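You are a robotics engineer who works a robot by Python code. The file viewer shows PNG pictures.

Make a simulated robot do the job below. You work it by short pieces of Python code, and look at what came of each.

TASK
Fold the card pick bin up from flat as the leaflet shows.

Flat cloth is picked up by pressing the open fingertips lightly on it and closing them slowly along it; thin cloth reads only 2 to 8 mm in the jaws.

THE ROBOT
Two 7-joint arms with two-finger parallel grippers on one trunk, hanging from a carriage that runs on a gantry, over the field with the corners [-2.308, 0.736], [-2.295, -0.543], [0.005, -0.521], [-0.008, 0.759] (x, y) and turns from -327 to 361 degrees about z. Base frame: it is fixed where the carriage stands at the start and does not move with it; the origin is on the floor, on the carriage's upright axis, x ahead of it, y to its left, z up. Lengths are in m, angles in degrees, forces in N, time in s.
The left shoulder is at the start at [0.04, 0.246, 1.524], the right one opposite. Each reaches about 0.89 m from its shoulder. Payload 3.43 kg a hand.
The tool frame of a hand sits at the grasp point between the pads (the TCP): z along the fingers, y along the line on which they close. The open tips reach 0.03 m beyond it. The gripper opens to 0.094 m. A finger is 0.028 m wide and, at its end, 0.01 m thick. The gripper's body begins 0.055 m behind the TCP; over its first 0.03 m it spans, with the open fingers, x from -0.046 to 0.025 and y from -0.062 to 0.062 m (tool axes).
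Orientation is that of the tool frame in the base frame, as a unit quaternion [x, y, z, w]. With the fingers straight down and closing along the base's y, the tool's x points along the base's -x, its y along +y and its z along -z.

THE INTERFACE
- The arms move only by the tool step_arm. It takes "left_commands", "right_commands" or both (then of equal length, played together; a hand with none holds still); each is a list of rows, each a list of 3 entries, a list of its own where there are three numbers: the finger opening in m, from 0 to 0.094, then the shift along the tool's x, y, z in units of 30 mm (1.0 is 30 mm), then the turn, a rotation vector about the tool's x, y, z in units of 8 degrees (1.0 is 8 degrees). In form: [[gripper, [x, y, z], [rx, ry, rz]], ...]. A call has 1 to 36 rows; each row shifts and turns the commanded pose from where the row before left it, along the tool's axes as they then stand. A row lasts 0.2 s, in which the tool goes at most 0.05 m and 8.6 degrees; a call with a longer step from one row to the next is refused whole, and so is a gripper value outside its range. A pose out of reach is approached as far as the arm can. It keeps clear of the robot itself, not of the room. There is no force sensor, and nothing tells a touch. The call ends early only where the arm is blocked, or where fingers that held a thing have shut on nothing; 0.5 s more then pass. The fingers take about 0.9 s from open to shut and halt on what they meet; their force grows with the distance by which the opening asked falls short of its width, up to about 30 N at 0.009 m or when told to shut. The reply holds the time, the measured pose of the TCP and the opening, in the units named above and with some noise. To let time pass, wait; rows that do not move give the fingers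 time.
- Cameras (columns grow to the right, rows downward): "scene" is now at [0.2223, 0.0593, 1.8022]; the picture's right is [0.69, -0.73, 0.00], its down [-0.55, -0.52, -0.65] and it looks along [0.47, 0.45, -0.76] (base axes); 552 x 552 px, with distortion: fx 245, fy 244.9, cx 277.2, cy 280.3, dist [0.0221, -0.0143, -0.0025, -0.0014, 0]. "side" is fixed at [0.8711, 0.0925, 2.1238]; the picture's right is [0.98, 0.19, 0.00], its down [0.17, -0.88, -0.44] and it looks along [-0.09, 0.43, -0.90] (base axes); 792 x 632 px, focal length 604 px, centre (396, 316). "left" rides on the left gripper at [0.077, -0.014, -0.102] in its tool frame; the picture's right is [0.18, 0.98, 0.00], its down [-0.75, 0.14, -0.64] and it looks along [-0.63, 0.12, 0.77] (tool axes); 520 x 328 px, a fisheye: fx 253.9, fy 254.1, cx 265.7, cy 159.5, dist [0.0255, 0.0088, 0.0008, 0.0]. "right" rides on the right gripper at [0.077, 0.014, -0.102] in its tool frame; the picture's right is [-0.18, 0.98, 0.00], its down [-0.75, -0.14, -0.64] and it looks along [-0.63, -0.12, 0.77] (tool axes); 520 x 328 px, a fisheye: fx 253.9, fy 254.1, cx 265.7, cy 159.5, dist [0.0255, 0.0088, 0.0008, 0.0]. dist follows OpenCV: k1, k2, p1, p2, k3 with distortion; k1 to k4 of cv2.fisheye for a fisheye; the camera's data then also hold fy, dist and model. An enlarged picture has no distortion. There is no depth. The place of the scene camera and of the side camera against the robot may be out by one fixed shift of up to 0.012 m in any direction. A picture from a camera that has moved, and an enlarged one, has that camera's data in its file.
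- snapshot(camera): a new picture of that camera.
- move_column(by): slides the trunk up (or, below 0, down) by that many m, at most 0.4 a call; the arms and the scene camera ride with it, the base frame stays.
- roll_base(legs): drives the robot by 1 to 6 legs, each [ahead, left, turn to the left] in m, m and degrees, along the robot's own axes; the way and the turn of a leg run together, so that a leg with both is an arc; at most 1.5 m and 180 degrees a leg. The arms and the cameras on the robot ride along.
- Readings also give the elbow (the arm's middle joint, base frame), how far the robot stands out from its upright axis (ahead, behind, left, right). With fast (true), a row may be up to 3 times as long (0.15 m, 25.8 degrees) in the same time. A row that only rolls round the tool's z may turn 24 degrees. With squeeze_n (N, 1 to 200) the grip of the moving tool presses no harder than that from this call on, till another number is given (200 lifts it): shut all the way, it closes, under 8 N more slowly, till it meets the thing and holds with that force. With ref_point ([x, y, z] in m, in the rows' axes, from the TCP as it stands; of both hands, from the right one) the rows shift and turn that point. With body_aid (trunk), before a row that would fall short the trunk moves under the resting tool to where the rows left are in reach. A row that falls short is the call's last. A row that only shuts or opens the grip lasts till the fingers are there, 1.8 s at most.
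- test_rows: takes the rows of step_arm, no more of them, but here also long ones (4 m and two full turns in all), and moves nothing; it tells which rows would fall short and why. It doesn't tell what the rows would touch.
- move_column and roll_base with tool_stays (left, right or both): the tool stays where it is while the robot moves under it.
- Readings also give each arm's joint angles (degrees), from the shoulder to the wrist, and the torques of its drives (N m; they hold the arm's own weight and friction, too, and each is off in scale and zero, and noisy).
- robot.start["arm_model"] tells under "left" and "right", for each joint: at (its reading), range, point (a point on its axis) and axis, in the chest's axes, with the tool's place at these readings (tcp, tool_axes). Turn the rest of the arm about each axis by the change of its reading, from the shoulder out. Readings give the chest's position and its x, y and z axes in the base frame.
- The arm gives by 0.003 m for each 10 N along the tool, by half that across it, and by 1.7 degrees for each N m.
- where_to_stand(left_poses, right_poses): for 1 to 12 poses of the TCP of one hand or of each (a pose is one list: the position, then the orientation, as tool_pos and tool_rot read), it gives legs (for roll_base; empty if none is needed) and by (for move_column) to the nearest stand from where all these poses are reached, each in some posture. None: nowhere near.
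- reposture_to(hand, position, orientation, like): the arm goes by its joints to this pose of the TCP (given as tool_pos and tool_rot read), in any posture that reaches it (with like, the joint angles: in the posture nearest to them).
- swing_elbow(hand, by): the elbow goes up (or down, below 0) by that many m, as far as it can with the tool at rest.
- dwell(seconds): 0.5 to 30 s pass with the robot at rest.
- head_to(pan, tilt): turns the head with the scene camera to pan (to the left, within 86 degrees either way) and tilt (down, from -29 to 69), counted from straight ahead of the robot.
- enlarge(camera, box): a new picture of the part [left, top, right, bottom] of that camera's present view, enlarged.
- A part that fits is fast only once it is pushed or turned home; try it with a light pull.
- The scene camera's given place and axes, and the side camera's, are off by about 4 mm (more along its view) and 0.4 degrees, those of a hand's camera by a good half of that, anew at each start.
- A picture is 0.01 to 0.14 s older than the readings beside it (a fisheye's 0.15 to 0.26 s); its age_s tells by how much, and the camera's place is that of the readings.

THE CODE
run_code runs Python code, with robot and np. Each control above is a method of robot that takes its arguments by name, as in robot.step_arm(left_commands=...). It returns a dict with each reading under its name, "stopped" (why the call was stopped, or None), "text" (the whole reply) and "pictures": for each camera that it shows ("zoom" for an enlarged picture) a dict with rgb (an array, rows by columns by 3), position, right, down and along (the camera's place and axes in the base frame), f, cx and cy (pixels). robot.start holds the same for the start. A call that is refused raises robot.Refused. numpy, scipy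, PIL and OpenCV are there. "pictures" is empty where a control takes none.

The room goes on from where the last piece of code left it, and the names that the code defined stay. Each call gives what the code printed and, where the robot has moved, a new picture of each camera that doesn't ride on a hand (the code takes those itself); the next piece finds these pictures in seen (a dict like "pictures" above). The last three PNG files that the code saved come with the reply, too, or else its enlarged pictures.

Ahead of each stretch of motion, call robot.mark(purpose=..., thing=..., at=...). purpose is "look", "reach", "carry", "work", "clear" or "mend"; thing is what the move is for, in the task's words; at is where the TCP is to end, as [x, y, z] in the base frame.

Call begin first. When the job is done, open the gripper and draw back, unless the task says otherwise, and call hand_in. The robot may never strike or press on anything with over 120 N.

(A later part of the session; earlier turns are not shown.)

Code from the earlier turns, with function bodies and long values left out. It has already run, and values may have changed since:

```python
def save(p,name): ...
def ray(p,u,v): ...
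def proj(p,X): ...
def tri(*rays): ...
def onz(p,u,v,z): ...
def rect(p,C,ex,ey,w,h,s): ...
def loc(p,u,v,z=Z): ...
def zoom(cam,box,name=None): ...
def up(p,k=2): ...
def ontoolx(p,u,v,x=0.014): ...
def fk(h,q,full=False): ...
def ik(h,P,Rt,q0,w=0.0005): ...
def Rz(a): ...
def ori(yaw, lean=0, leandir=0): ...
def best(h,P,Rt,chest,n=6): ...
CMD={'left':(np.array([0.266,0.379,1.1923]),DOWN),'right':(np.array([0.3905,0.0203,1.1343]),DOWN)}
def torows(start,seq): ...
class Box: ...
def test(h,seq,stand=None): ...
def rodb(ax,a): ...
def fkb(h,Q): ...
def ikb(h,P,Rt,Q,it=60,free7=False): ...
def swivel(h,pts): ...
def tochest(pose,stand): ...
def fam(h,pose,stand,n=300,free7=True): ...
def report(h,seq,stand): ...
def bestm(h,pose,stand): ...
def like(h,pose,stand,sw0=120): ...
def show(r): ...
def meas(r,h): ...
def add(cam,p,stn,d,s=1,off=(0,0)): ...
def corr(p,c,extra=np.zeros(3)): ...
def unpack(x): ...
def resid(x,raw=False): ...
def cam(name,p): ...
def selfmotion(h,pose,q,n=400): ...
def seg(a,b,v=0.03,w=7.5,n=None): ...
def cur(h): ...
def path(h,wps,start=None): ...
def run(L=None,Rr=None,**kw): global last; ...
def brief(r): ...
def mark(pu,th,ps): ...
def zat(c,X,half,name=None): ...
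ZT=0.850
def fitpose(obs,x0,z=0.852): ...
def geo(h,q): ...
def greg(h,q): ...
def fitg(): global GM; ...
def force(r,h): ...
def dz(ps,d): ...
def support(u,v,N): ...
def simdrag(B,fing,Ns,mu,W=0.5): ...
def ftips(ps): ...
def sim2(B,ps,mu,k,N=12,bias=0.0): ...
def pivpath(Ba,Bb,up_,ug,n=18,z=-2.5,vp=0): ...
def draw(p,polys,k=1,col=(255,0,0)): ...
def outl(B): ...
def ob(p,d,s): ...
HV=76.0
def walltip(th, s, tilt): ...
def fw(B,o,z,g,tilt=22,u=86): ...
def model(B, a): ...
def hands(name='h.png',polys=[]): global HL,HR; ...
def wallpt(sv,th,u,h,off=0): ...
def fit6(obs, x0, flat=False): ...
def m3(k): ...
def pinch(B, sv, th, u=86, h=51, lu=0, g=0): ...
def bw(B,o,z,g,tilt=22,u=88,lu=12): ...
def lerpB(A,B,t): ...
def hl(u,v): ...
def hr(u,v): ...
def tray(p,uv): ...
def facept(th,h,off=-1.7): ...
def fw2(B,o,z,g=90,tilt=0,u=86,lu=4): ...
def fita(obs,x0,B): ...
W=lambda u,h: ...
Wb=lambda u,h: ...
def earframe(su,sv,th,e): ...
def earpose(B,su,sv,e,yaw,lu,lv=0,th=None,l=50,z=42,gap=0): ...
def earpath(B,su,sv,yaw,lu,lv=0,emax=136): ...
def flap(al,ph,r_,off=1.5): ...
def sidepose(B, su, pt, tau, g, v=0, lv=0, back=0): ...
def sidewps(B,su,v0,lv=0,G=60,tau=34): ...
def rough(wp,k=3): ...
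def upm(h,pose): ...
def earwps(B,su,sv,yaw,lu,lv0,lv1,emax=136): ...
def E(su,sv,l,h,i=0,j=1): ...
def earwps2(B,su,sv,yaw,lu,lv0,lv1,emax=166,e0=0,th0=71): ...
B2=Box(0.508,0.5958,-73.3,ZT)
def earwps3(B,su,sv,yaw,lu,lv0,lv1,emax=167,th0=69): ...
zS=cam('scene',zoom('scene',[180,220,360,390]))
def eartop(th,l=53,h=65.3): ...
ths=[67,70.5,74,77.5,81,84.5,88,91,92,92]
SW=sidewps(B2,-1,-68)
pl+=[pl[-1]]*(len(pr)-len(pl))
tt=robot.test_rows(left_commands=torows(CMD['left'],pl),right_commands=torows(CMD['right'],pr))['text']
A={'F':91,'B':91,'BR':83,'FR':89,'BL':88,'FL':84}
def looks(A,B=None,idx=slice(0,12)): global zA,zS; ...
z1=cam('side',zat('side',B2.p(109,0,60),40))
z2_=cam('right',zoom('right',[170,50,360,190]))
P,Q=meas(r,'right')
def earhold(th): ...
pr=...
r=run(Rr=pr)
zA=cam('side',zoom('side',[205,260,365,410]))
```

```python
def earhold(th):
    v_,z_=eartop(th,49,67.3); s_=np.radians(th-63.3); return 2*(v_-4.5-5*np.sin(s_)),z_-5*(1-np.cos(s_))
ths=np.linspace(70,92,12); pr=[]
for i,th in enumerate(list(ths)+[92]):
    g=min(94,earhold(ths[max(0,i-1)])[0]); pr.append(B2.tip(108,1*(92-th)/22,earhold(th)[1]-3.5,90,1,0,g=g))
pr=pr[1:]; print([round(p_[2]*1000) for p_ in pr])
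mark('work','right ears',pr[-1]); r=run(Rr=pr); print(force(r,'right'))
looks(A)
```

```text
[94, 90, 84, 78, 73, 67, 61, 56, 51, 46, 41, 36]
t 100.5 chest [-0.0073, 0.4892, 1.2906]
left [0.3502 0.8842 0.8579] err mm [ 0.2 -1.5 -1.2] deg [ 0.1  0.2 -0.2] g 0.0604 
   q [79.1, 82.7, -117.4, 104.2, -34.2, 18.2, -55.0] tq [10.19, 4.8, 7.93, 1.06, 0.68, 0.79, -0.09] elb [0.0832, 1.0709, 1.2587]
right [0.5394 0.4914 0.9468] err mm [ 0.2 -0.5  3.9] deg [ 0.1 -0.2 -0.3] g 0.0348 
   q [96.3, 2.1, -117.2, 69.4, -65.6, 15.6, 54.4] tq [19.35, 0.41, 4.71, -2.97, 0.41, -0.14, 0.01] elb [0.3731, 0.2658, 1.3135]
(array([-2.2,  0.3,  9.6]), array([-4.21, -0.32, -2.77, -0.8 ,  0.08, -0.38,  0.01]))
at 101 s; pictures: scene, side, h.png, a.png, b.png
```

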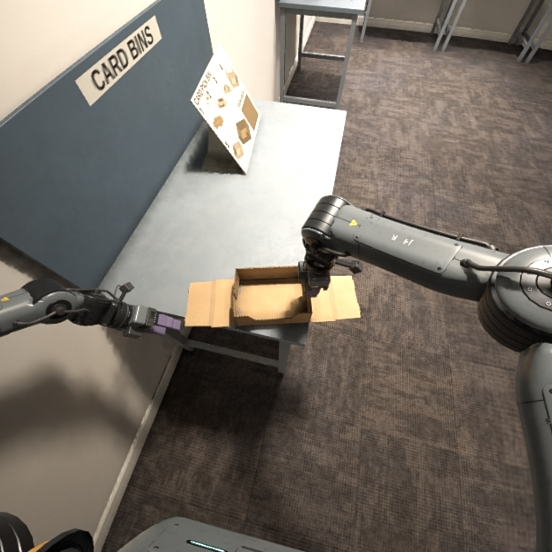

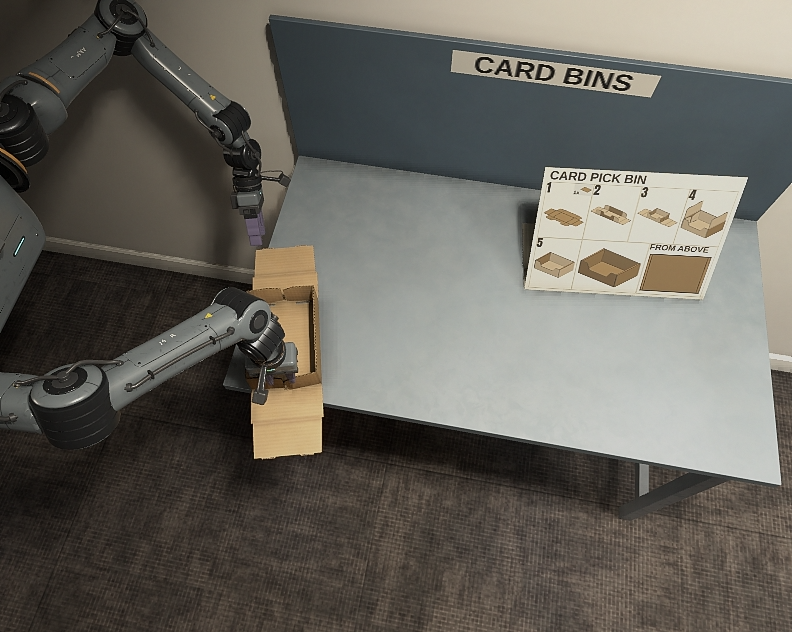

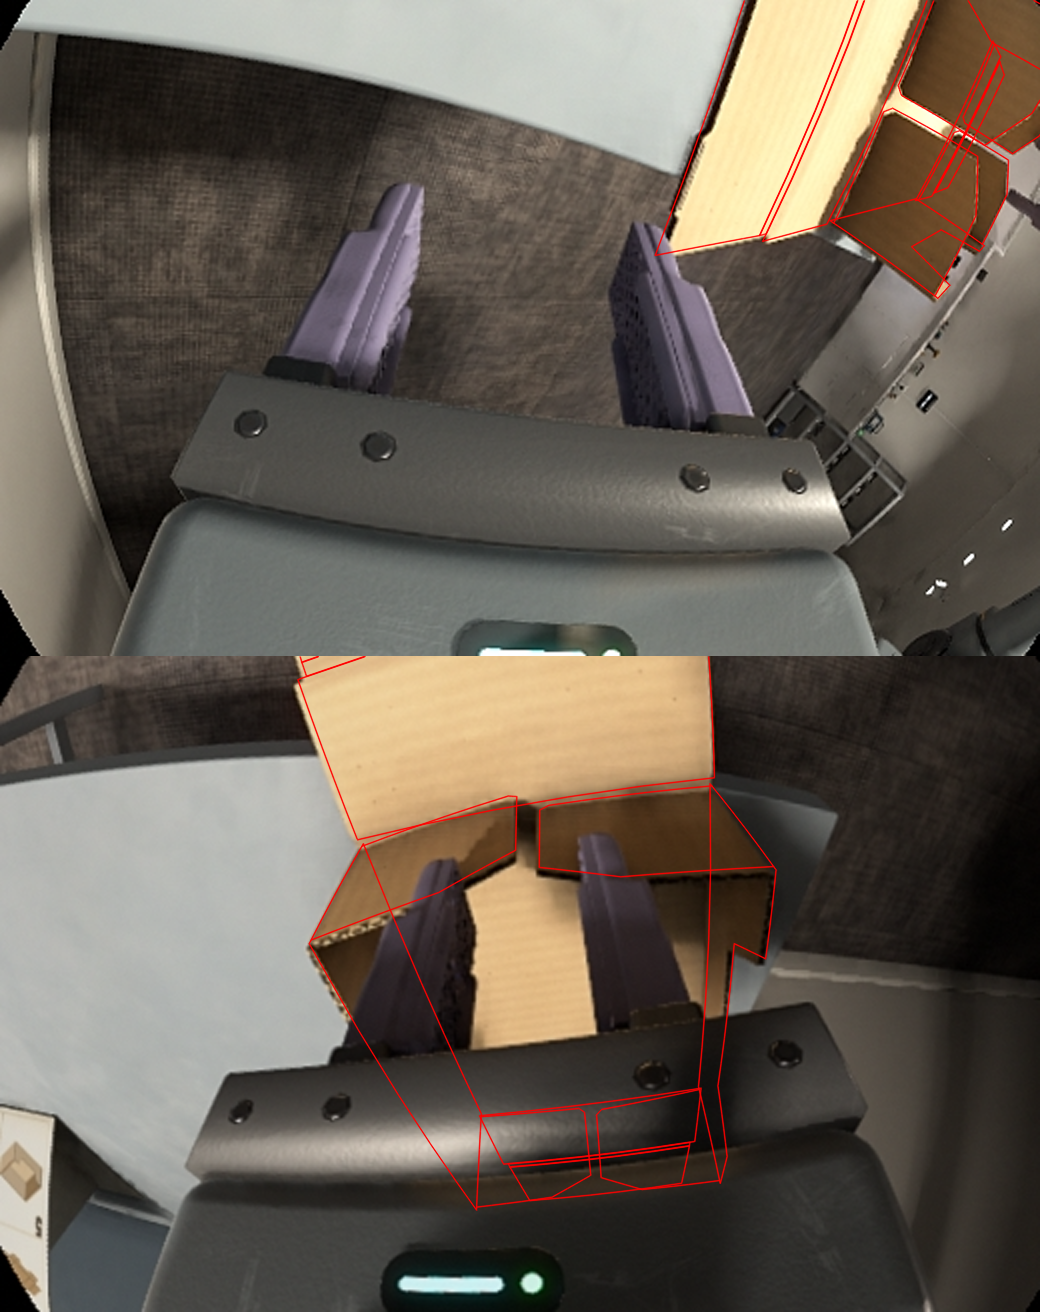

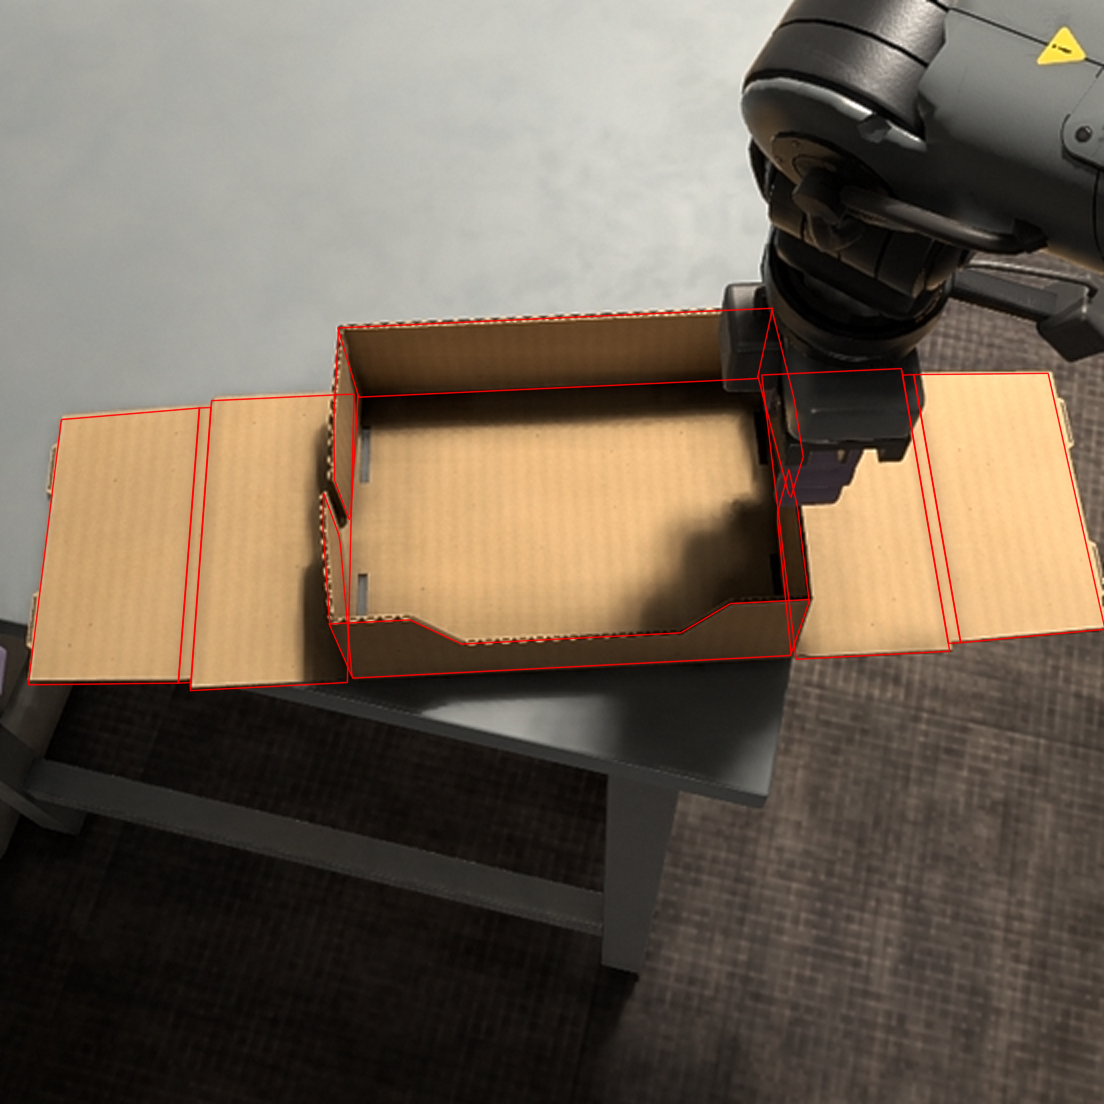

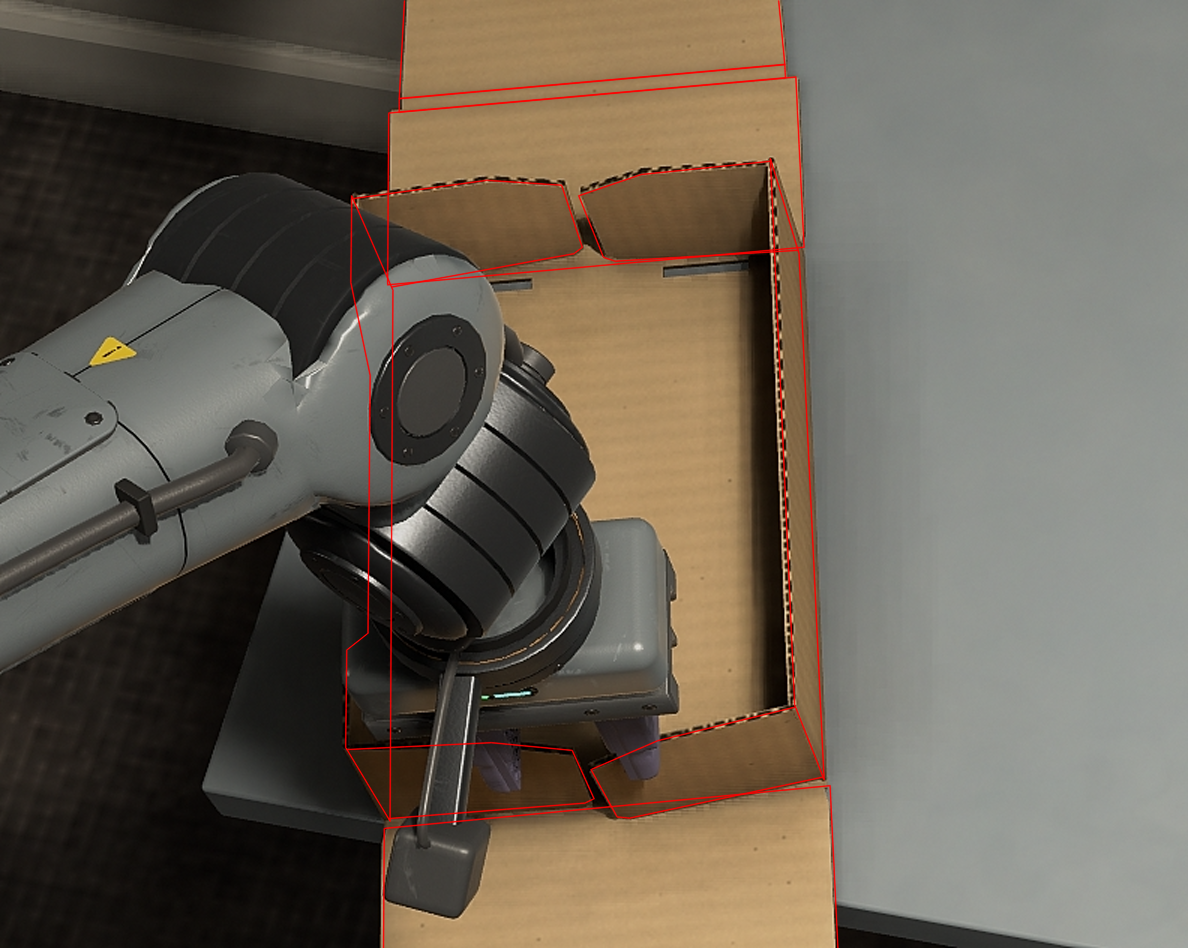

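```python
def sideA(B,su,v0,lv=0,G=60,tau=34):
    up_=np.array([np.sin(np.radians(tau)),np.cos(np.radians(tau))]); wp=[]
    wp+=[(sidepose(B,su,(268,-14),tau,G,v0,lv,9),0.015),(sidepose(B,su,(254,-16),tau,G,v0,lv,9),0.015)]
    for al,ph,s_ in [(0,0,13),(3,5,13),(7,12,14),(13,19,16),(20,25,18),(29,30,20)]: wp.append((sidepose(B,su,flap(al,ph,71.2)-up_*s_,tau,G,v0,lv,9),0.02))
    for al,ph,r_,f,bk in [(40,32,49,.85,9),(51,34,48,.6,9)]: wp.append((sidepose(B,su,flap(al,ph,r_),tau,G,v0*f,lv*f,bk),0.02))
    return wp
pr=[B2.tip(108,0,64,90,1,0,g=40),B2.tip(108,0,65.3,90,1,0,g=44)]
pl=path('left',sideA(B2,-1,-68)); tt=test('left',pl)['text']; print(len(pl),tt)
if 'every' in tt:
    mark('work','left side wall',pl[-1]); r=run(L=pl,Rr=pr); print(force(r,'left'),force(r,'right'),r['stands out'])
A={'F':88,'B':88,'BR':83,'FR':89,'BL':89,'FL':88,'L':(51,17,17)}
looks(A)
```

```text
16 every row is in reach
t 104.2 chest [-0.007, 0.4893, 1.2912]
left [0.4068 0.7853 0.9668] err mm [-1.4 -1.2  1.2] deg [ 0.1  0.2 -0.2] g 0.0597 
   q [93.2, 76.2, -112.8, 115.8, -44.7, 12.7, -35.6] tq [12.59, 0.21, 10.38, 0.1, 1.45, 0.53, -0.04] elb [0.124, 1.0577, 1.2839]
right [0.5402 0.4908 0.9511] err mm [ 1.  -1.1  5.8] deg [ 0.1 -0.5 -0.4] g 0.0429 
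   q [97.2, 2.1, -118.3, 70.2, -64.6, 16.3, 55.3] tq [18.84, -0.03, 4.31, -1.73, 0.37, 0.32, -0.09] elb [0.3783, 0.2656, 1.3156]
(array([-2.6,  1.3, -4.6]), array([ 0.97,  1.04,  2.64, -0.69,  1.51,  0.36, -0.27])) (array([-0.2, -0.1, 10.4]), array([-4.67, -0.86, -3.12,  0.56,  0.04,  0.09, -0.09])) [0.601, 0.094, 0.643, 0.317]
at 104 s; pictures: scene, side, h.png, a.png, b.png
```

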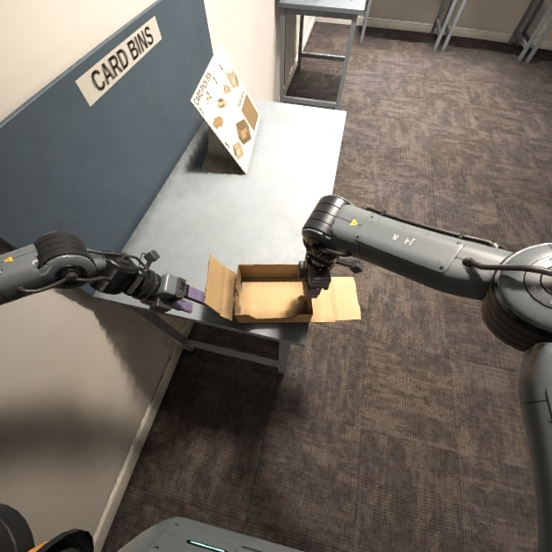

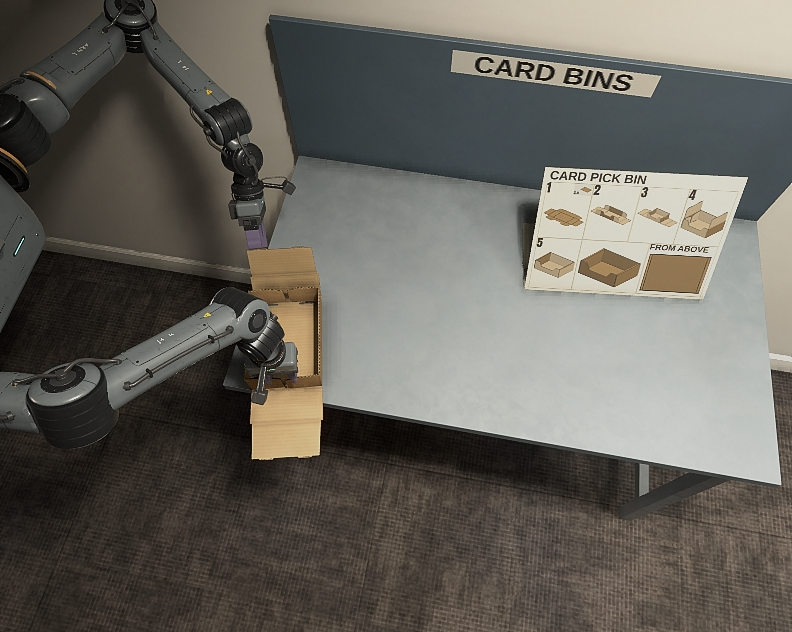

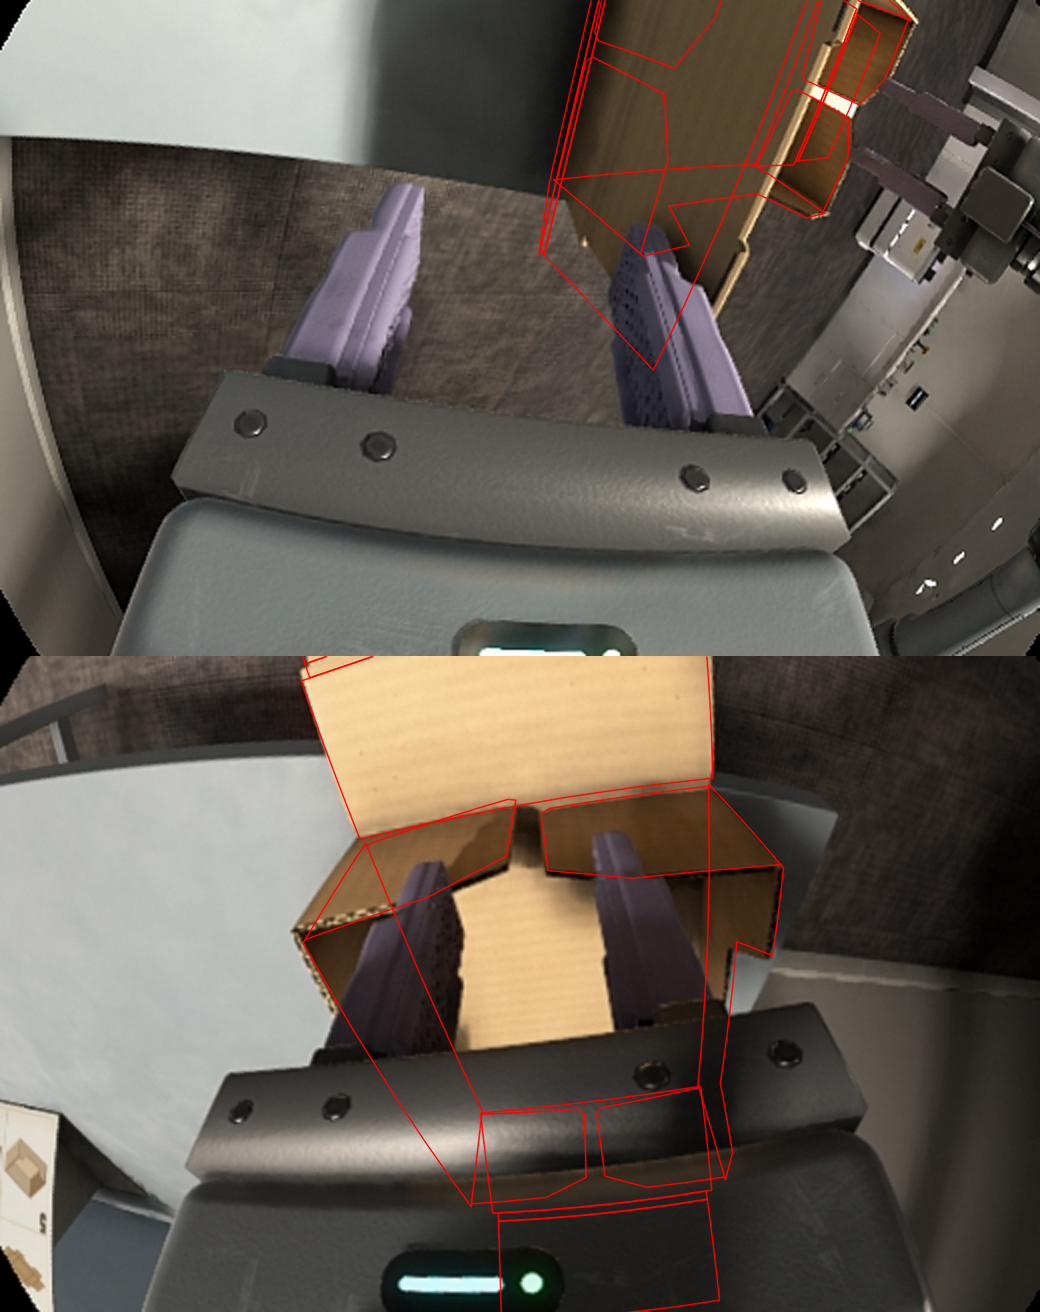

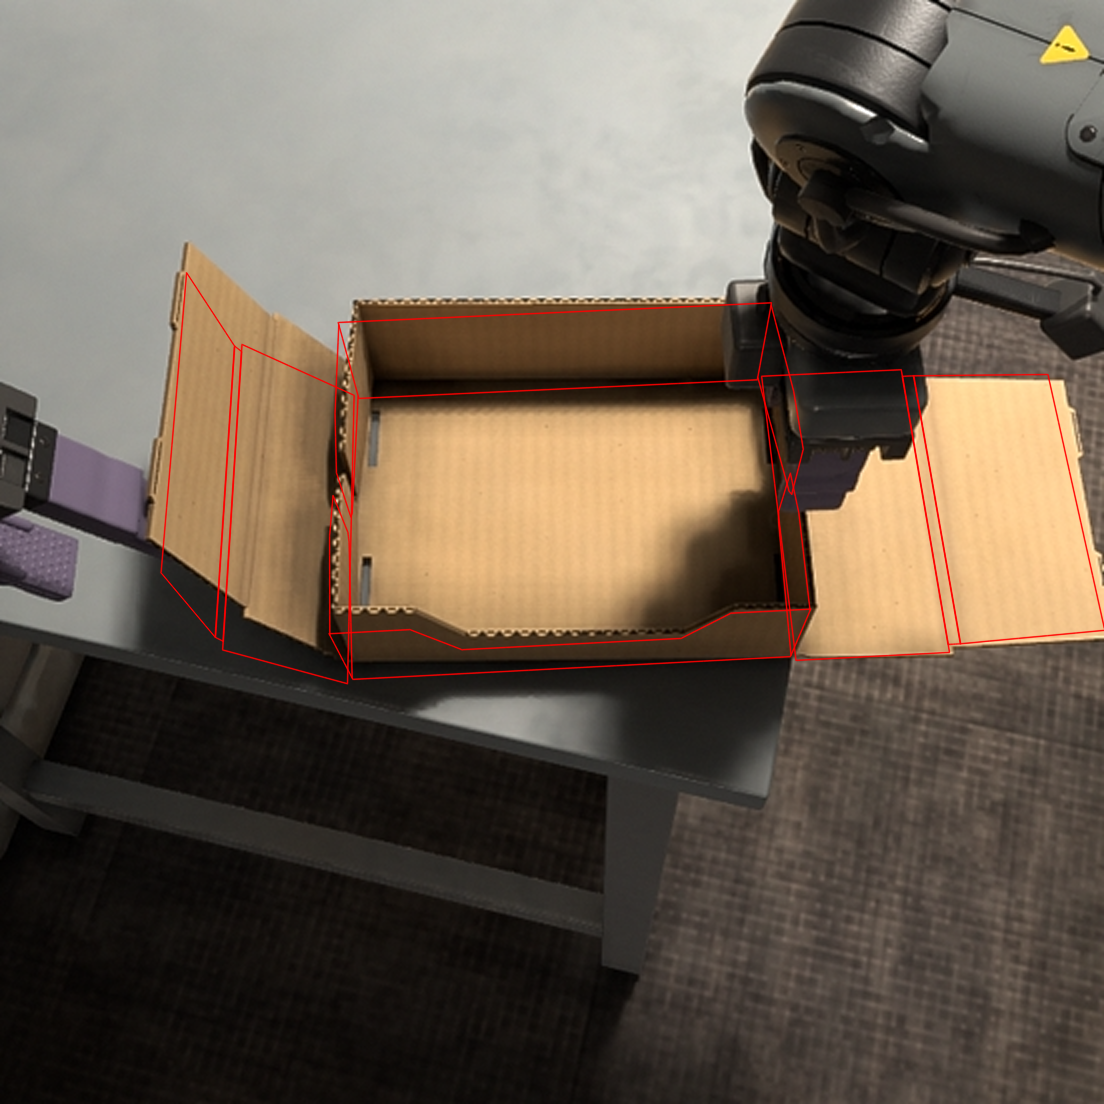

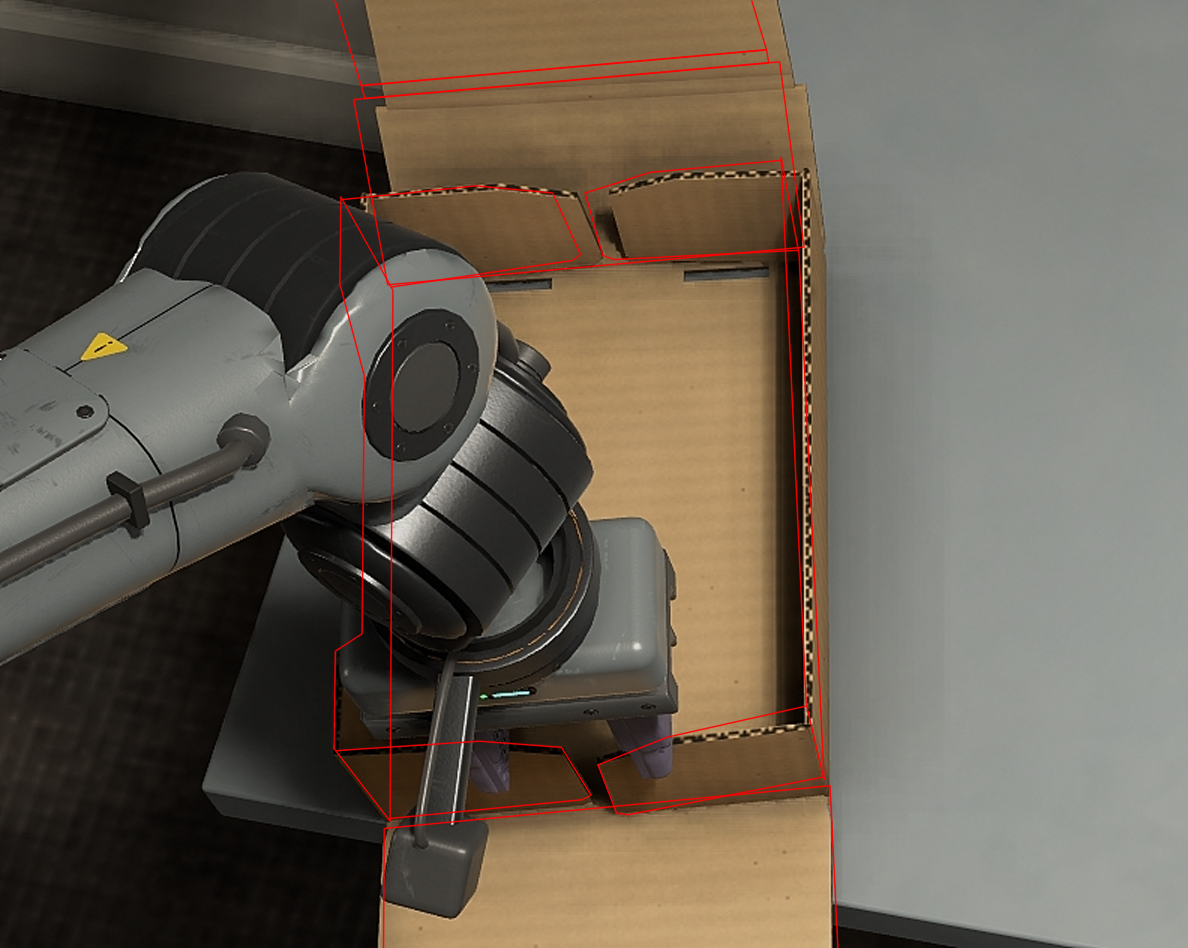

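```python
def FP(su,v,r_=None,i=0,j=1):
    def f(a):
        p_=flap(a[i],a[j],r_,0) if r_ is not None else np.array([107.5,1.5])+74.6*np.array([np.cos(np.radians(a[i])),np.sin(np.radians(a[i]))])
        return (su*p_[0],v,p_[1])
    return f
WW=lambda sv,u,h,i:(lambda a:wallpt(sv,a[i],u,h))
def s_(u,v): return (zS,(u/2,v/2))
def a_(u,v): return (zA,(u/1.5,v/1.5))
o_=[(*s_(188,243),FP(-1,71,71.2)),(*s_(150,539),FP(-1,-71,71.2)),(*s_(276,313),FP(-1,78)),(*s_(246,615),FP(-1,-78)),(*a_(376,108),FP(-1,-78)),(*a_(806,85),FP(-1,78)),
(*s_(374,438),m3('Lslot_b')),(*a_(726,273),m3('Lslot_b')),(*s_(357,301),WW(1,-105,73.5,2)),(*a_(806,171),WW(1,-105,73.5,2)),(*a_(809,725),WW(1,105,73.5,2)),(*s_(334,609),WW(-1,-105,73.5,3)),(*s_(815,605),WW(-1,105,73.5,3)),(*s_(467,634),WW(-1,-50,39.5,3)),(*hr(293,930),WW(1,105,73.5,2)),(*hr(781,866),WW(-1,105,73.5,3))]
x=fit6(o_,[0.51,0.595,-75,0,0,0,52,20,88,88])
B3=Box(*x[:3],ZT)
for h in CMD:
    P,Q=meas(r,h); print(h,B3.inv(P+Q.apply([0,0.039 if h=='left' else 0,.03])))
```

```text
fit [  0.5139   0.5932 -75.5704   2.8795   0.1359   0.7658  60.1484  11.1281  88.0174  88.5388] res [0.9 0.4 0.5 0.9 0.5 0.1 0.7 0.9 1.1 0.5 0.3 0.3 0.2 1.3 1.5 0.5]
left [-163.7043  -54.0592  113.5794]
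right [105.1954   0.16    71.1048]
at 104 s; pictures: none, as the robot has not moved
```

```python
PROF=[(0,0)]+[(4.5+5*np.sin(t),5-5*np.cos(t)) for t in np.radians(np.arange(0,91,15))]
def sidecontact(B,su,al,ph,r_,tau,g,v,lv=0):
    t=np.radians(tau); j=np.array([-np.cos(t),np.sin(t)]); up_=np.array([np.sin(t),np.cos(t)]); b=np.radians(al+ph); n=np.array([np.sin(b),-np.cos(b)])
    off=min([j*a+up_*s for a,s in PROF],key=lambda o:o@n)
    return sidepose(B,su,flap(al,ph,r_)-off,tau,g,v,lv,0)
def outer(B,su,ps): return B.inv(ps[0]+ps[1].apply([0,su*ps[2]/2,.03]))
wl=[(sidecontact(B3,-1,al,ph,r_,34,60,v),0.02) for al,ph,r_,v in [(67,12,45,-53),(74,13,45,-51),(81,15,45,-49),(87,17,44.5,-47),(91,23,44,-45),(91,34,43.5,-43),(91,47,43,-41),(91,61,43,-39),(90.5,75,43,-37),(90,89,43,-35)]]
pl=path('left',wl); print([np.round(outer(B3,-1,p_)) for p_ in pl]); tt=test('left',pl)['text']; print(len(pl),tt)
if 'every' in tt:
    mark('work','left inner wall',pl[-1]); r=run(L=pl,Rr=[dz(cur('right'),-2)]); print(force(r,'left'),force(r,'right'))
A={'F':88,'B':88,'BR':86,'FR':89,'BL':90,'FL':90,'L':(90,44,45)}
looks(A,B3)
```

```text
[array([-204.,  -53.,   79.]), array([-189.,  -51.,   83.]), array([-172.,  -49.,   87.]), array([-157.,  -47.,   86.]), array([-144.,  -45.,   85.]), array([-135.,  -43.,   81.]), array([-127.,  -41.,   74.]), array([-116.,  -39.,   69.]), array([-112.,  -37.,   59.]), array([-110.,  -35.,   49.])]
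10 every row is in reach
t 106.7 chest [-0.0067, 0.489, 1.2917]
left [0.4542 0.6847 0.9425] err mm [-0.4  1.5  2. ] deg [ 0.1 -0.  -0. ] g 0.0607 
   q [87.4, 57.5, -110.5, 109.4, -38.7, 7.0, -27.1] tq [15.11, 1.02, 8.54, 0.43, 1.25, 0.39, -0.11] elb [0.2225, 1.0108, 1.2691]
right [0.5408 0.4919 0.9489] err mm [1.6 0.  5.6] deg [ 0.4 -0.4 -0.4] g 0.0425 
   q [97.0, 2.0, -118.3, 70.1, -64.3, 16.2, 55.3] tq [17.27, 0.42, 3.08, -2.24, 0.23, -0.23, -0.02] elb [0.3795, 0.2686, 1.3166]
(array([-2.8,  4.1,  1.7]), array([-1.06,  0.53,  0.68, -0.49,  1.23,  0.17, -0.34])) (array([-2.2,  0.8, 14.4]), array([-6.24, -0.39, -4.35,  0.04, -0.11, -0.46, -0.02]))
at 107 s; pictures: scene, side, h.png, a.png, b.png
```

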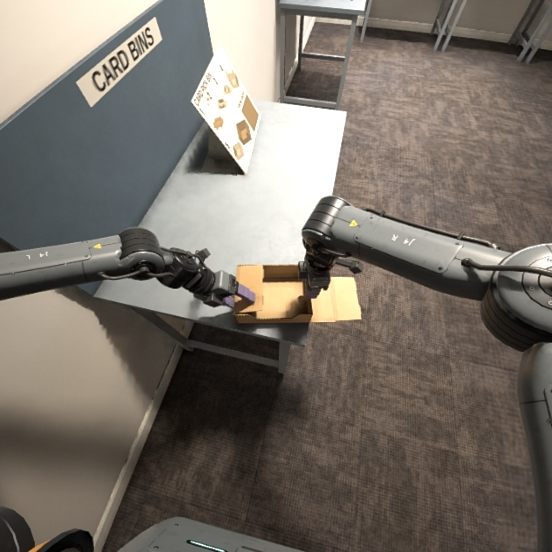

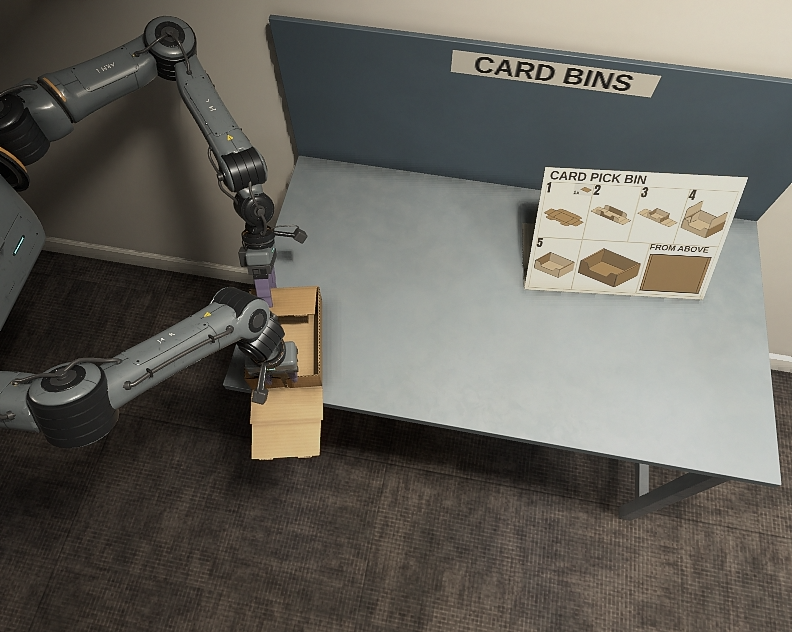

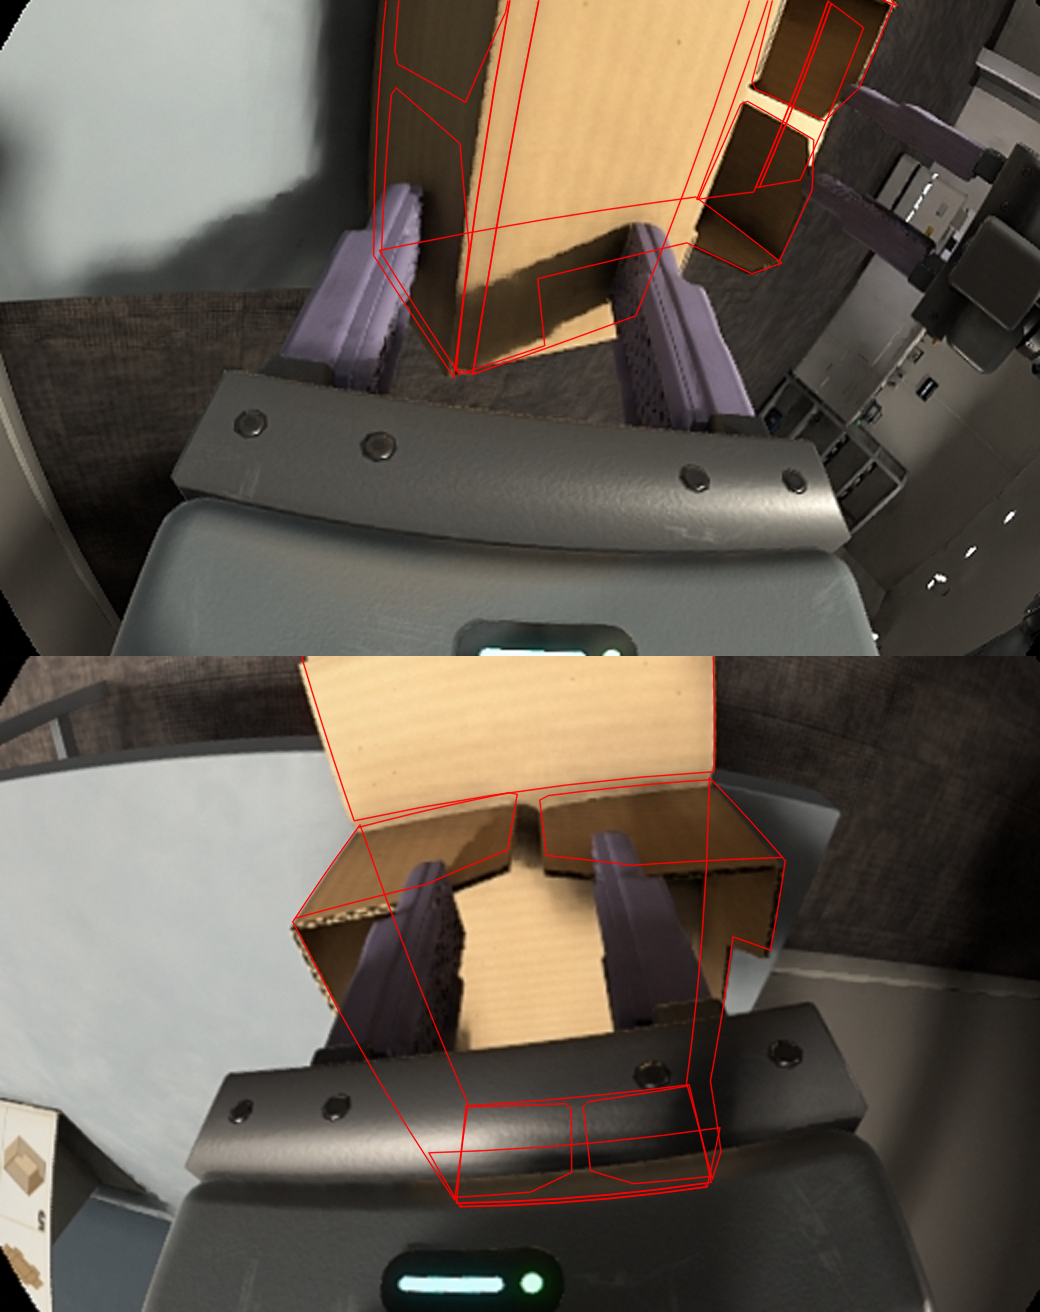

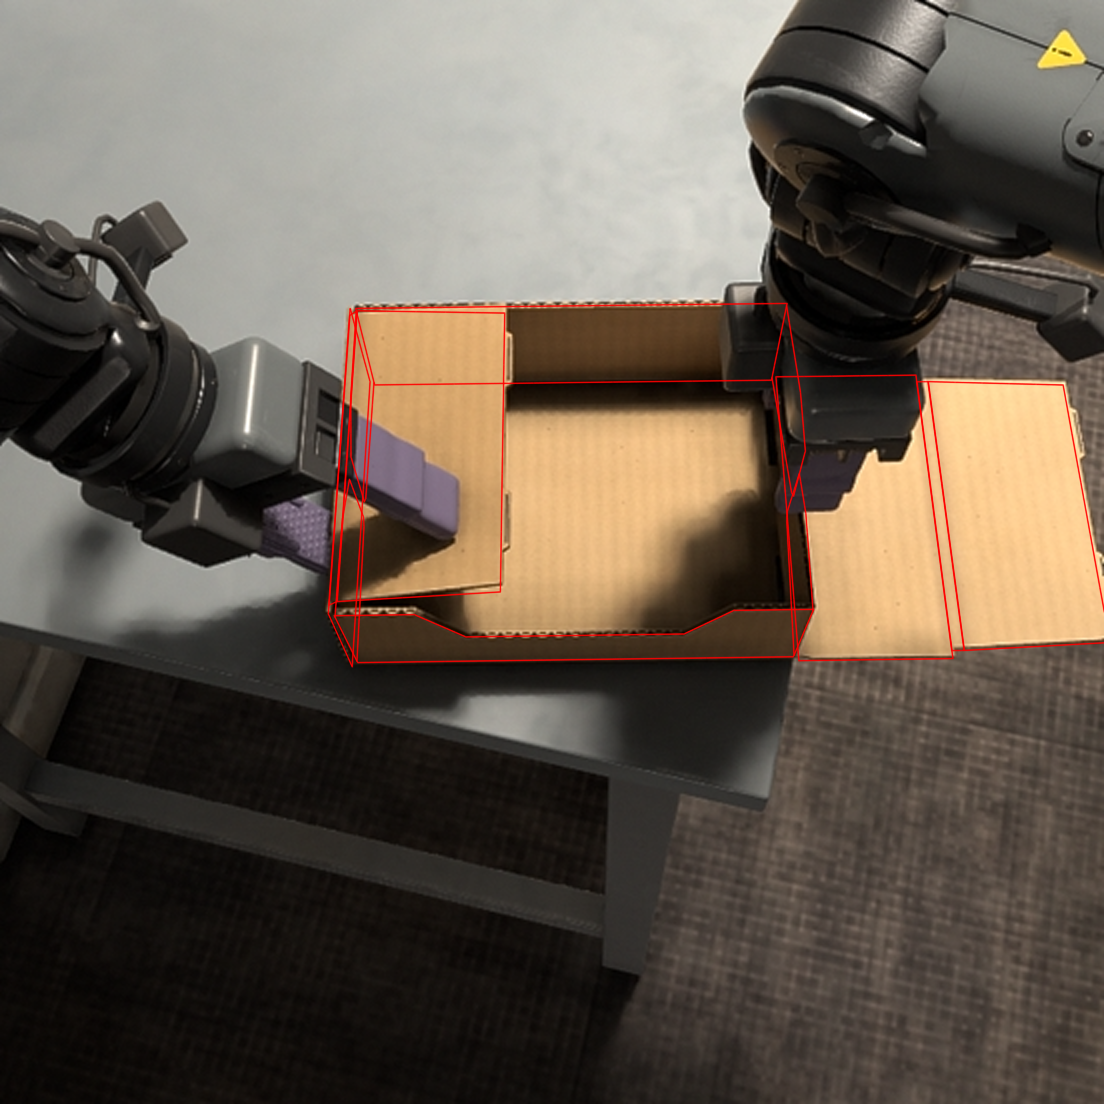

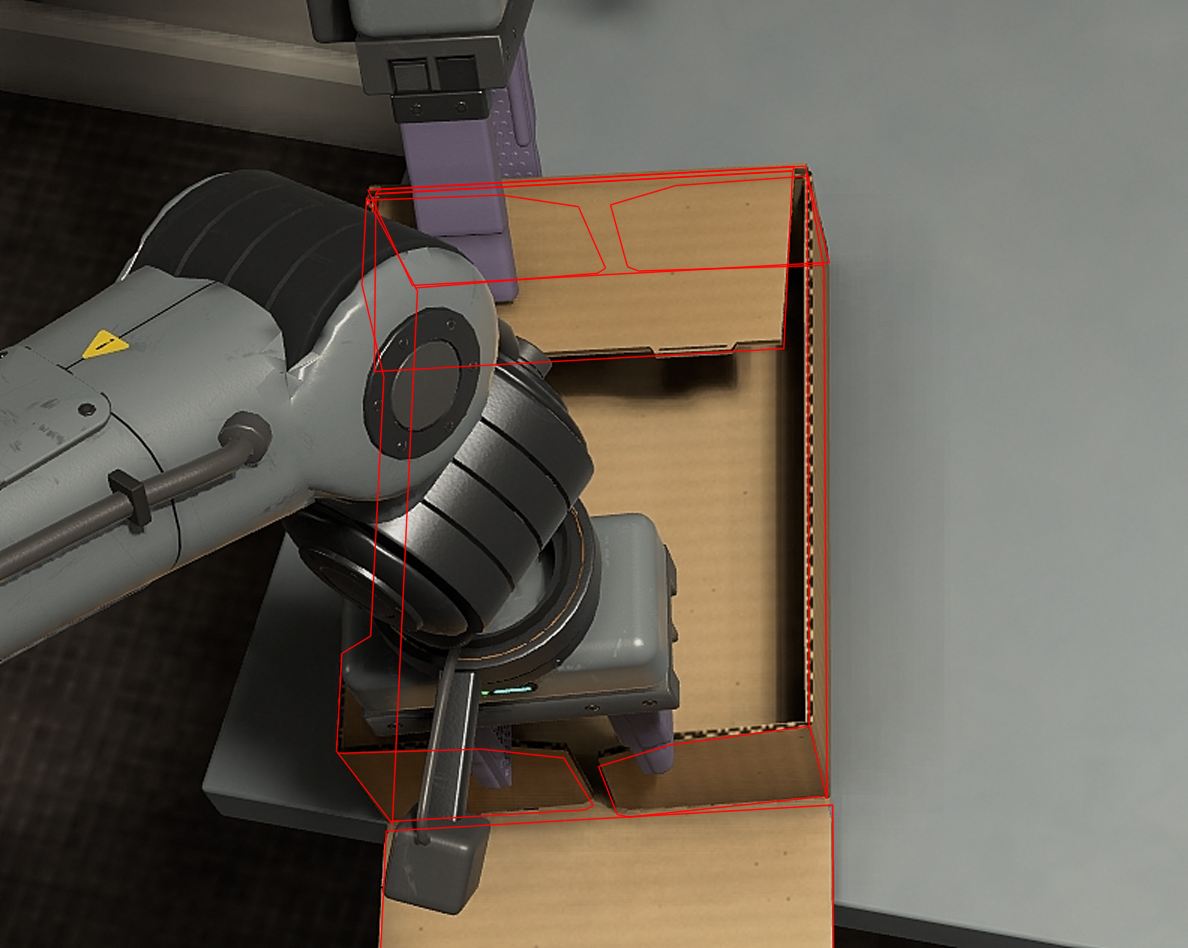

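```python
B3=Box(*B3.p(-1,0,0)[:2],B3.ang,ZT)
def sideC(B,su,v0,v1):
    out=[]; K=[(99,31.5,43),(109,28,44),(119,24,45),(129,20,46),(138,16,48),(147,12,50),(155,8,52),(162,5,54),(168,2.5,55),(174,1,56),(180,0,57)]
    for i,(ph,tau,r_) in enumerate(K):
        v=v0+(v1-v0)*min(1,(i+1)/7); ps=sidecontact(B,su,90,ph,r_,tau,0,v); g=(109.6-su*outer(B,su,ps)[0])/np.cos(np.radians(tau))
        out.append(sidecontact(B,su,90,ph,r_,tau,g,v))
    return out
def lagg(seq,g0): return [(p_[0],p_[1],(0.7*g+0.3*p_[2])) for p_,g in zip(seq,[g0]+[q[2] for q in seq])]
pl=lagg(sideC(B3,-1,-35,-22),0.06); pl.append((pl[-1][0],pl[-1][1],0.0))
print([(round(p_[2]*1000),np.round(B3.inv(p_[0]+p_[1].apply([0,0,.03])))) for p_ in pl]); tt=test('left',pl)['text']; print(len(pl),tt)
if 'every' in tt:
    mark('work','left inner wall',pl[-1]); r=run(L=pl); print(force(r,'left'),force(r,'right')); print(r['text'])
A={'F':88,'B':88,'BR':86,'FR':89,'BL':90,'FL':90,'L':(90,90,90)}
looks(A,B3)
```

```text
[(59, array([-85., -33.,  59.])), (57, array([-85., -31.,  53.])), (54, array([-86., -29.,  48.])), (50, array([-87., -28.,  43.])), (46, array([-89., -26.,  38.])), (41, array([-91., -24.,  33.])), (35, array([-94., -22.,  29.])), (30, array([-97., -22.,  25.])), (25, array([-99., -22.,  23.])), (19, array([-102.,  -22.,   21.])), (14, array([-105.,  -22.,   19.])), (0, array([-105.,  -22.,   19.]))]
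12 every row is in reach
t 109.2 chest [-0.0069, 0.4883, 1.2899]
left [0.4683 0.6848 0.9072] err mm [ 2.  -5.3  8.3] deg [-2.7 -0.8 -0.2] g 0.0251 
   q [93.2, 34.2, -116.4, 98.6, -62.6, -0.3, -13.8] tq [13.89, 3.21, 1.7, -2.76, -2.64, -1.3, -0.08] elb [0.3166, 0.9079, 1.2922]
right [0.5411 0.4915 0.9488] err mm [ 1.9 -0.4  5.5] deg [ 0.4 -0.4 -0.4] g 0.0425 
   q [97.1, 2.0, -118.2, 70.2, -64.4, 16.2, 55.3] tq [16.96, 1.65, 2.49, -2.17, -0.14, -0.24, -0.03] elb [0.3766, 0.2656, 1.319]
(array([-2.8, -9.7, 13.9]), array([-6.47,  3.45, -6.17, -2.72, -2.56, -1.7 , -0.1 ])) (array([-1.9,  2.2, 14.7]), array([-6.54,  0.82, -4.95,  0.11, -0.48, -0.47, -0.03]))
time: 109.2
left_tool_pos: [0.4683, 0.6848, 0.9072]
left_tool_rot: [0.992, 0.124, 0.004, 0.024]
left_gripper_width: 0.0251
left_joint angles: [93.2, 34.2, -116.4, 98.6, -62.6, -0.3, -13.8]
left_joint torques: [13.89, 3.21, 1.7, -2.76, -2.64, -1.3, -0.08]
left_elbow: [0.3166, 0.9079, 1.2922]
right_tool_pos: [0.5411, 0.4915, 0.9488]
right_tool_rot: [0.8, -0.6, -0.006, -0.01]
right_gripper_width: 0.0425
right_joint angles: [97.1, 2.0, -118.2, 70.2, -64.4, 16.2, 55.3]
right_joint torques: [16.96, 1.65, 2.49, -2.17, -0.14, -0.24, -0.03]
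right_elbow: [0.3766, 0.2656, 1.319]
left joints allow a turn about the tool's z of: [170.0, -190.0]
trunk travel left (down, up): [-0.444, 0.337]
robot x, y, heading: [-0.0067, 0.4873, 1.8]
stands out: [0.601, 0.094, 0.493, 0.317]
chest position: [-0.0069, 0.4883, 1.2899]
chest axes: [[0.9996, 0.0275, 0.0012], [-0.0275, 0.9996, -0.0005], [-0.0012, 0.0005, 1.0]]
head pan, tilt: [12.0, 62.0]
at 109 s; pictures: scene, side, h.png, a.png, b.png
```

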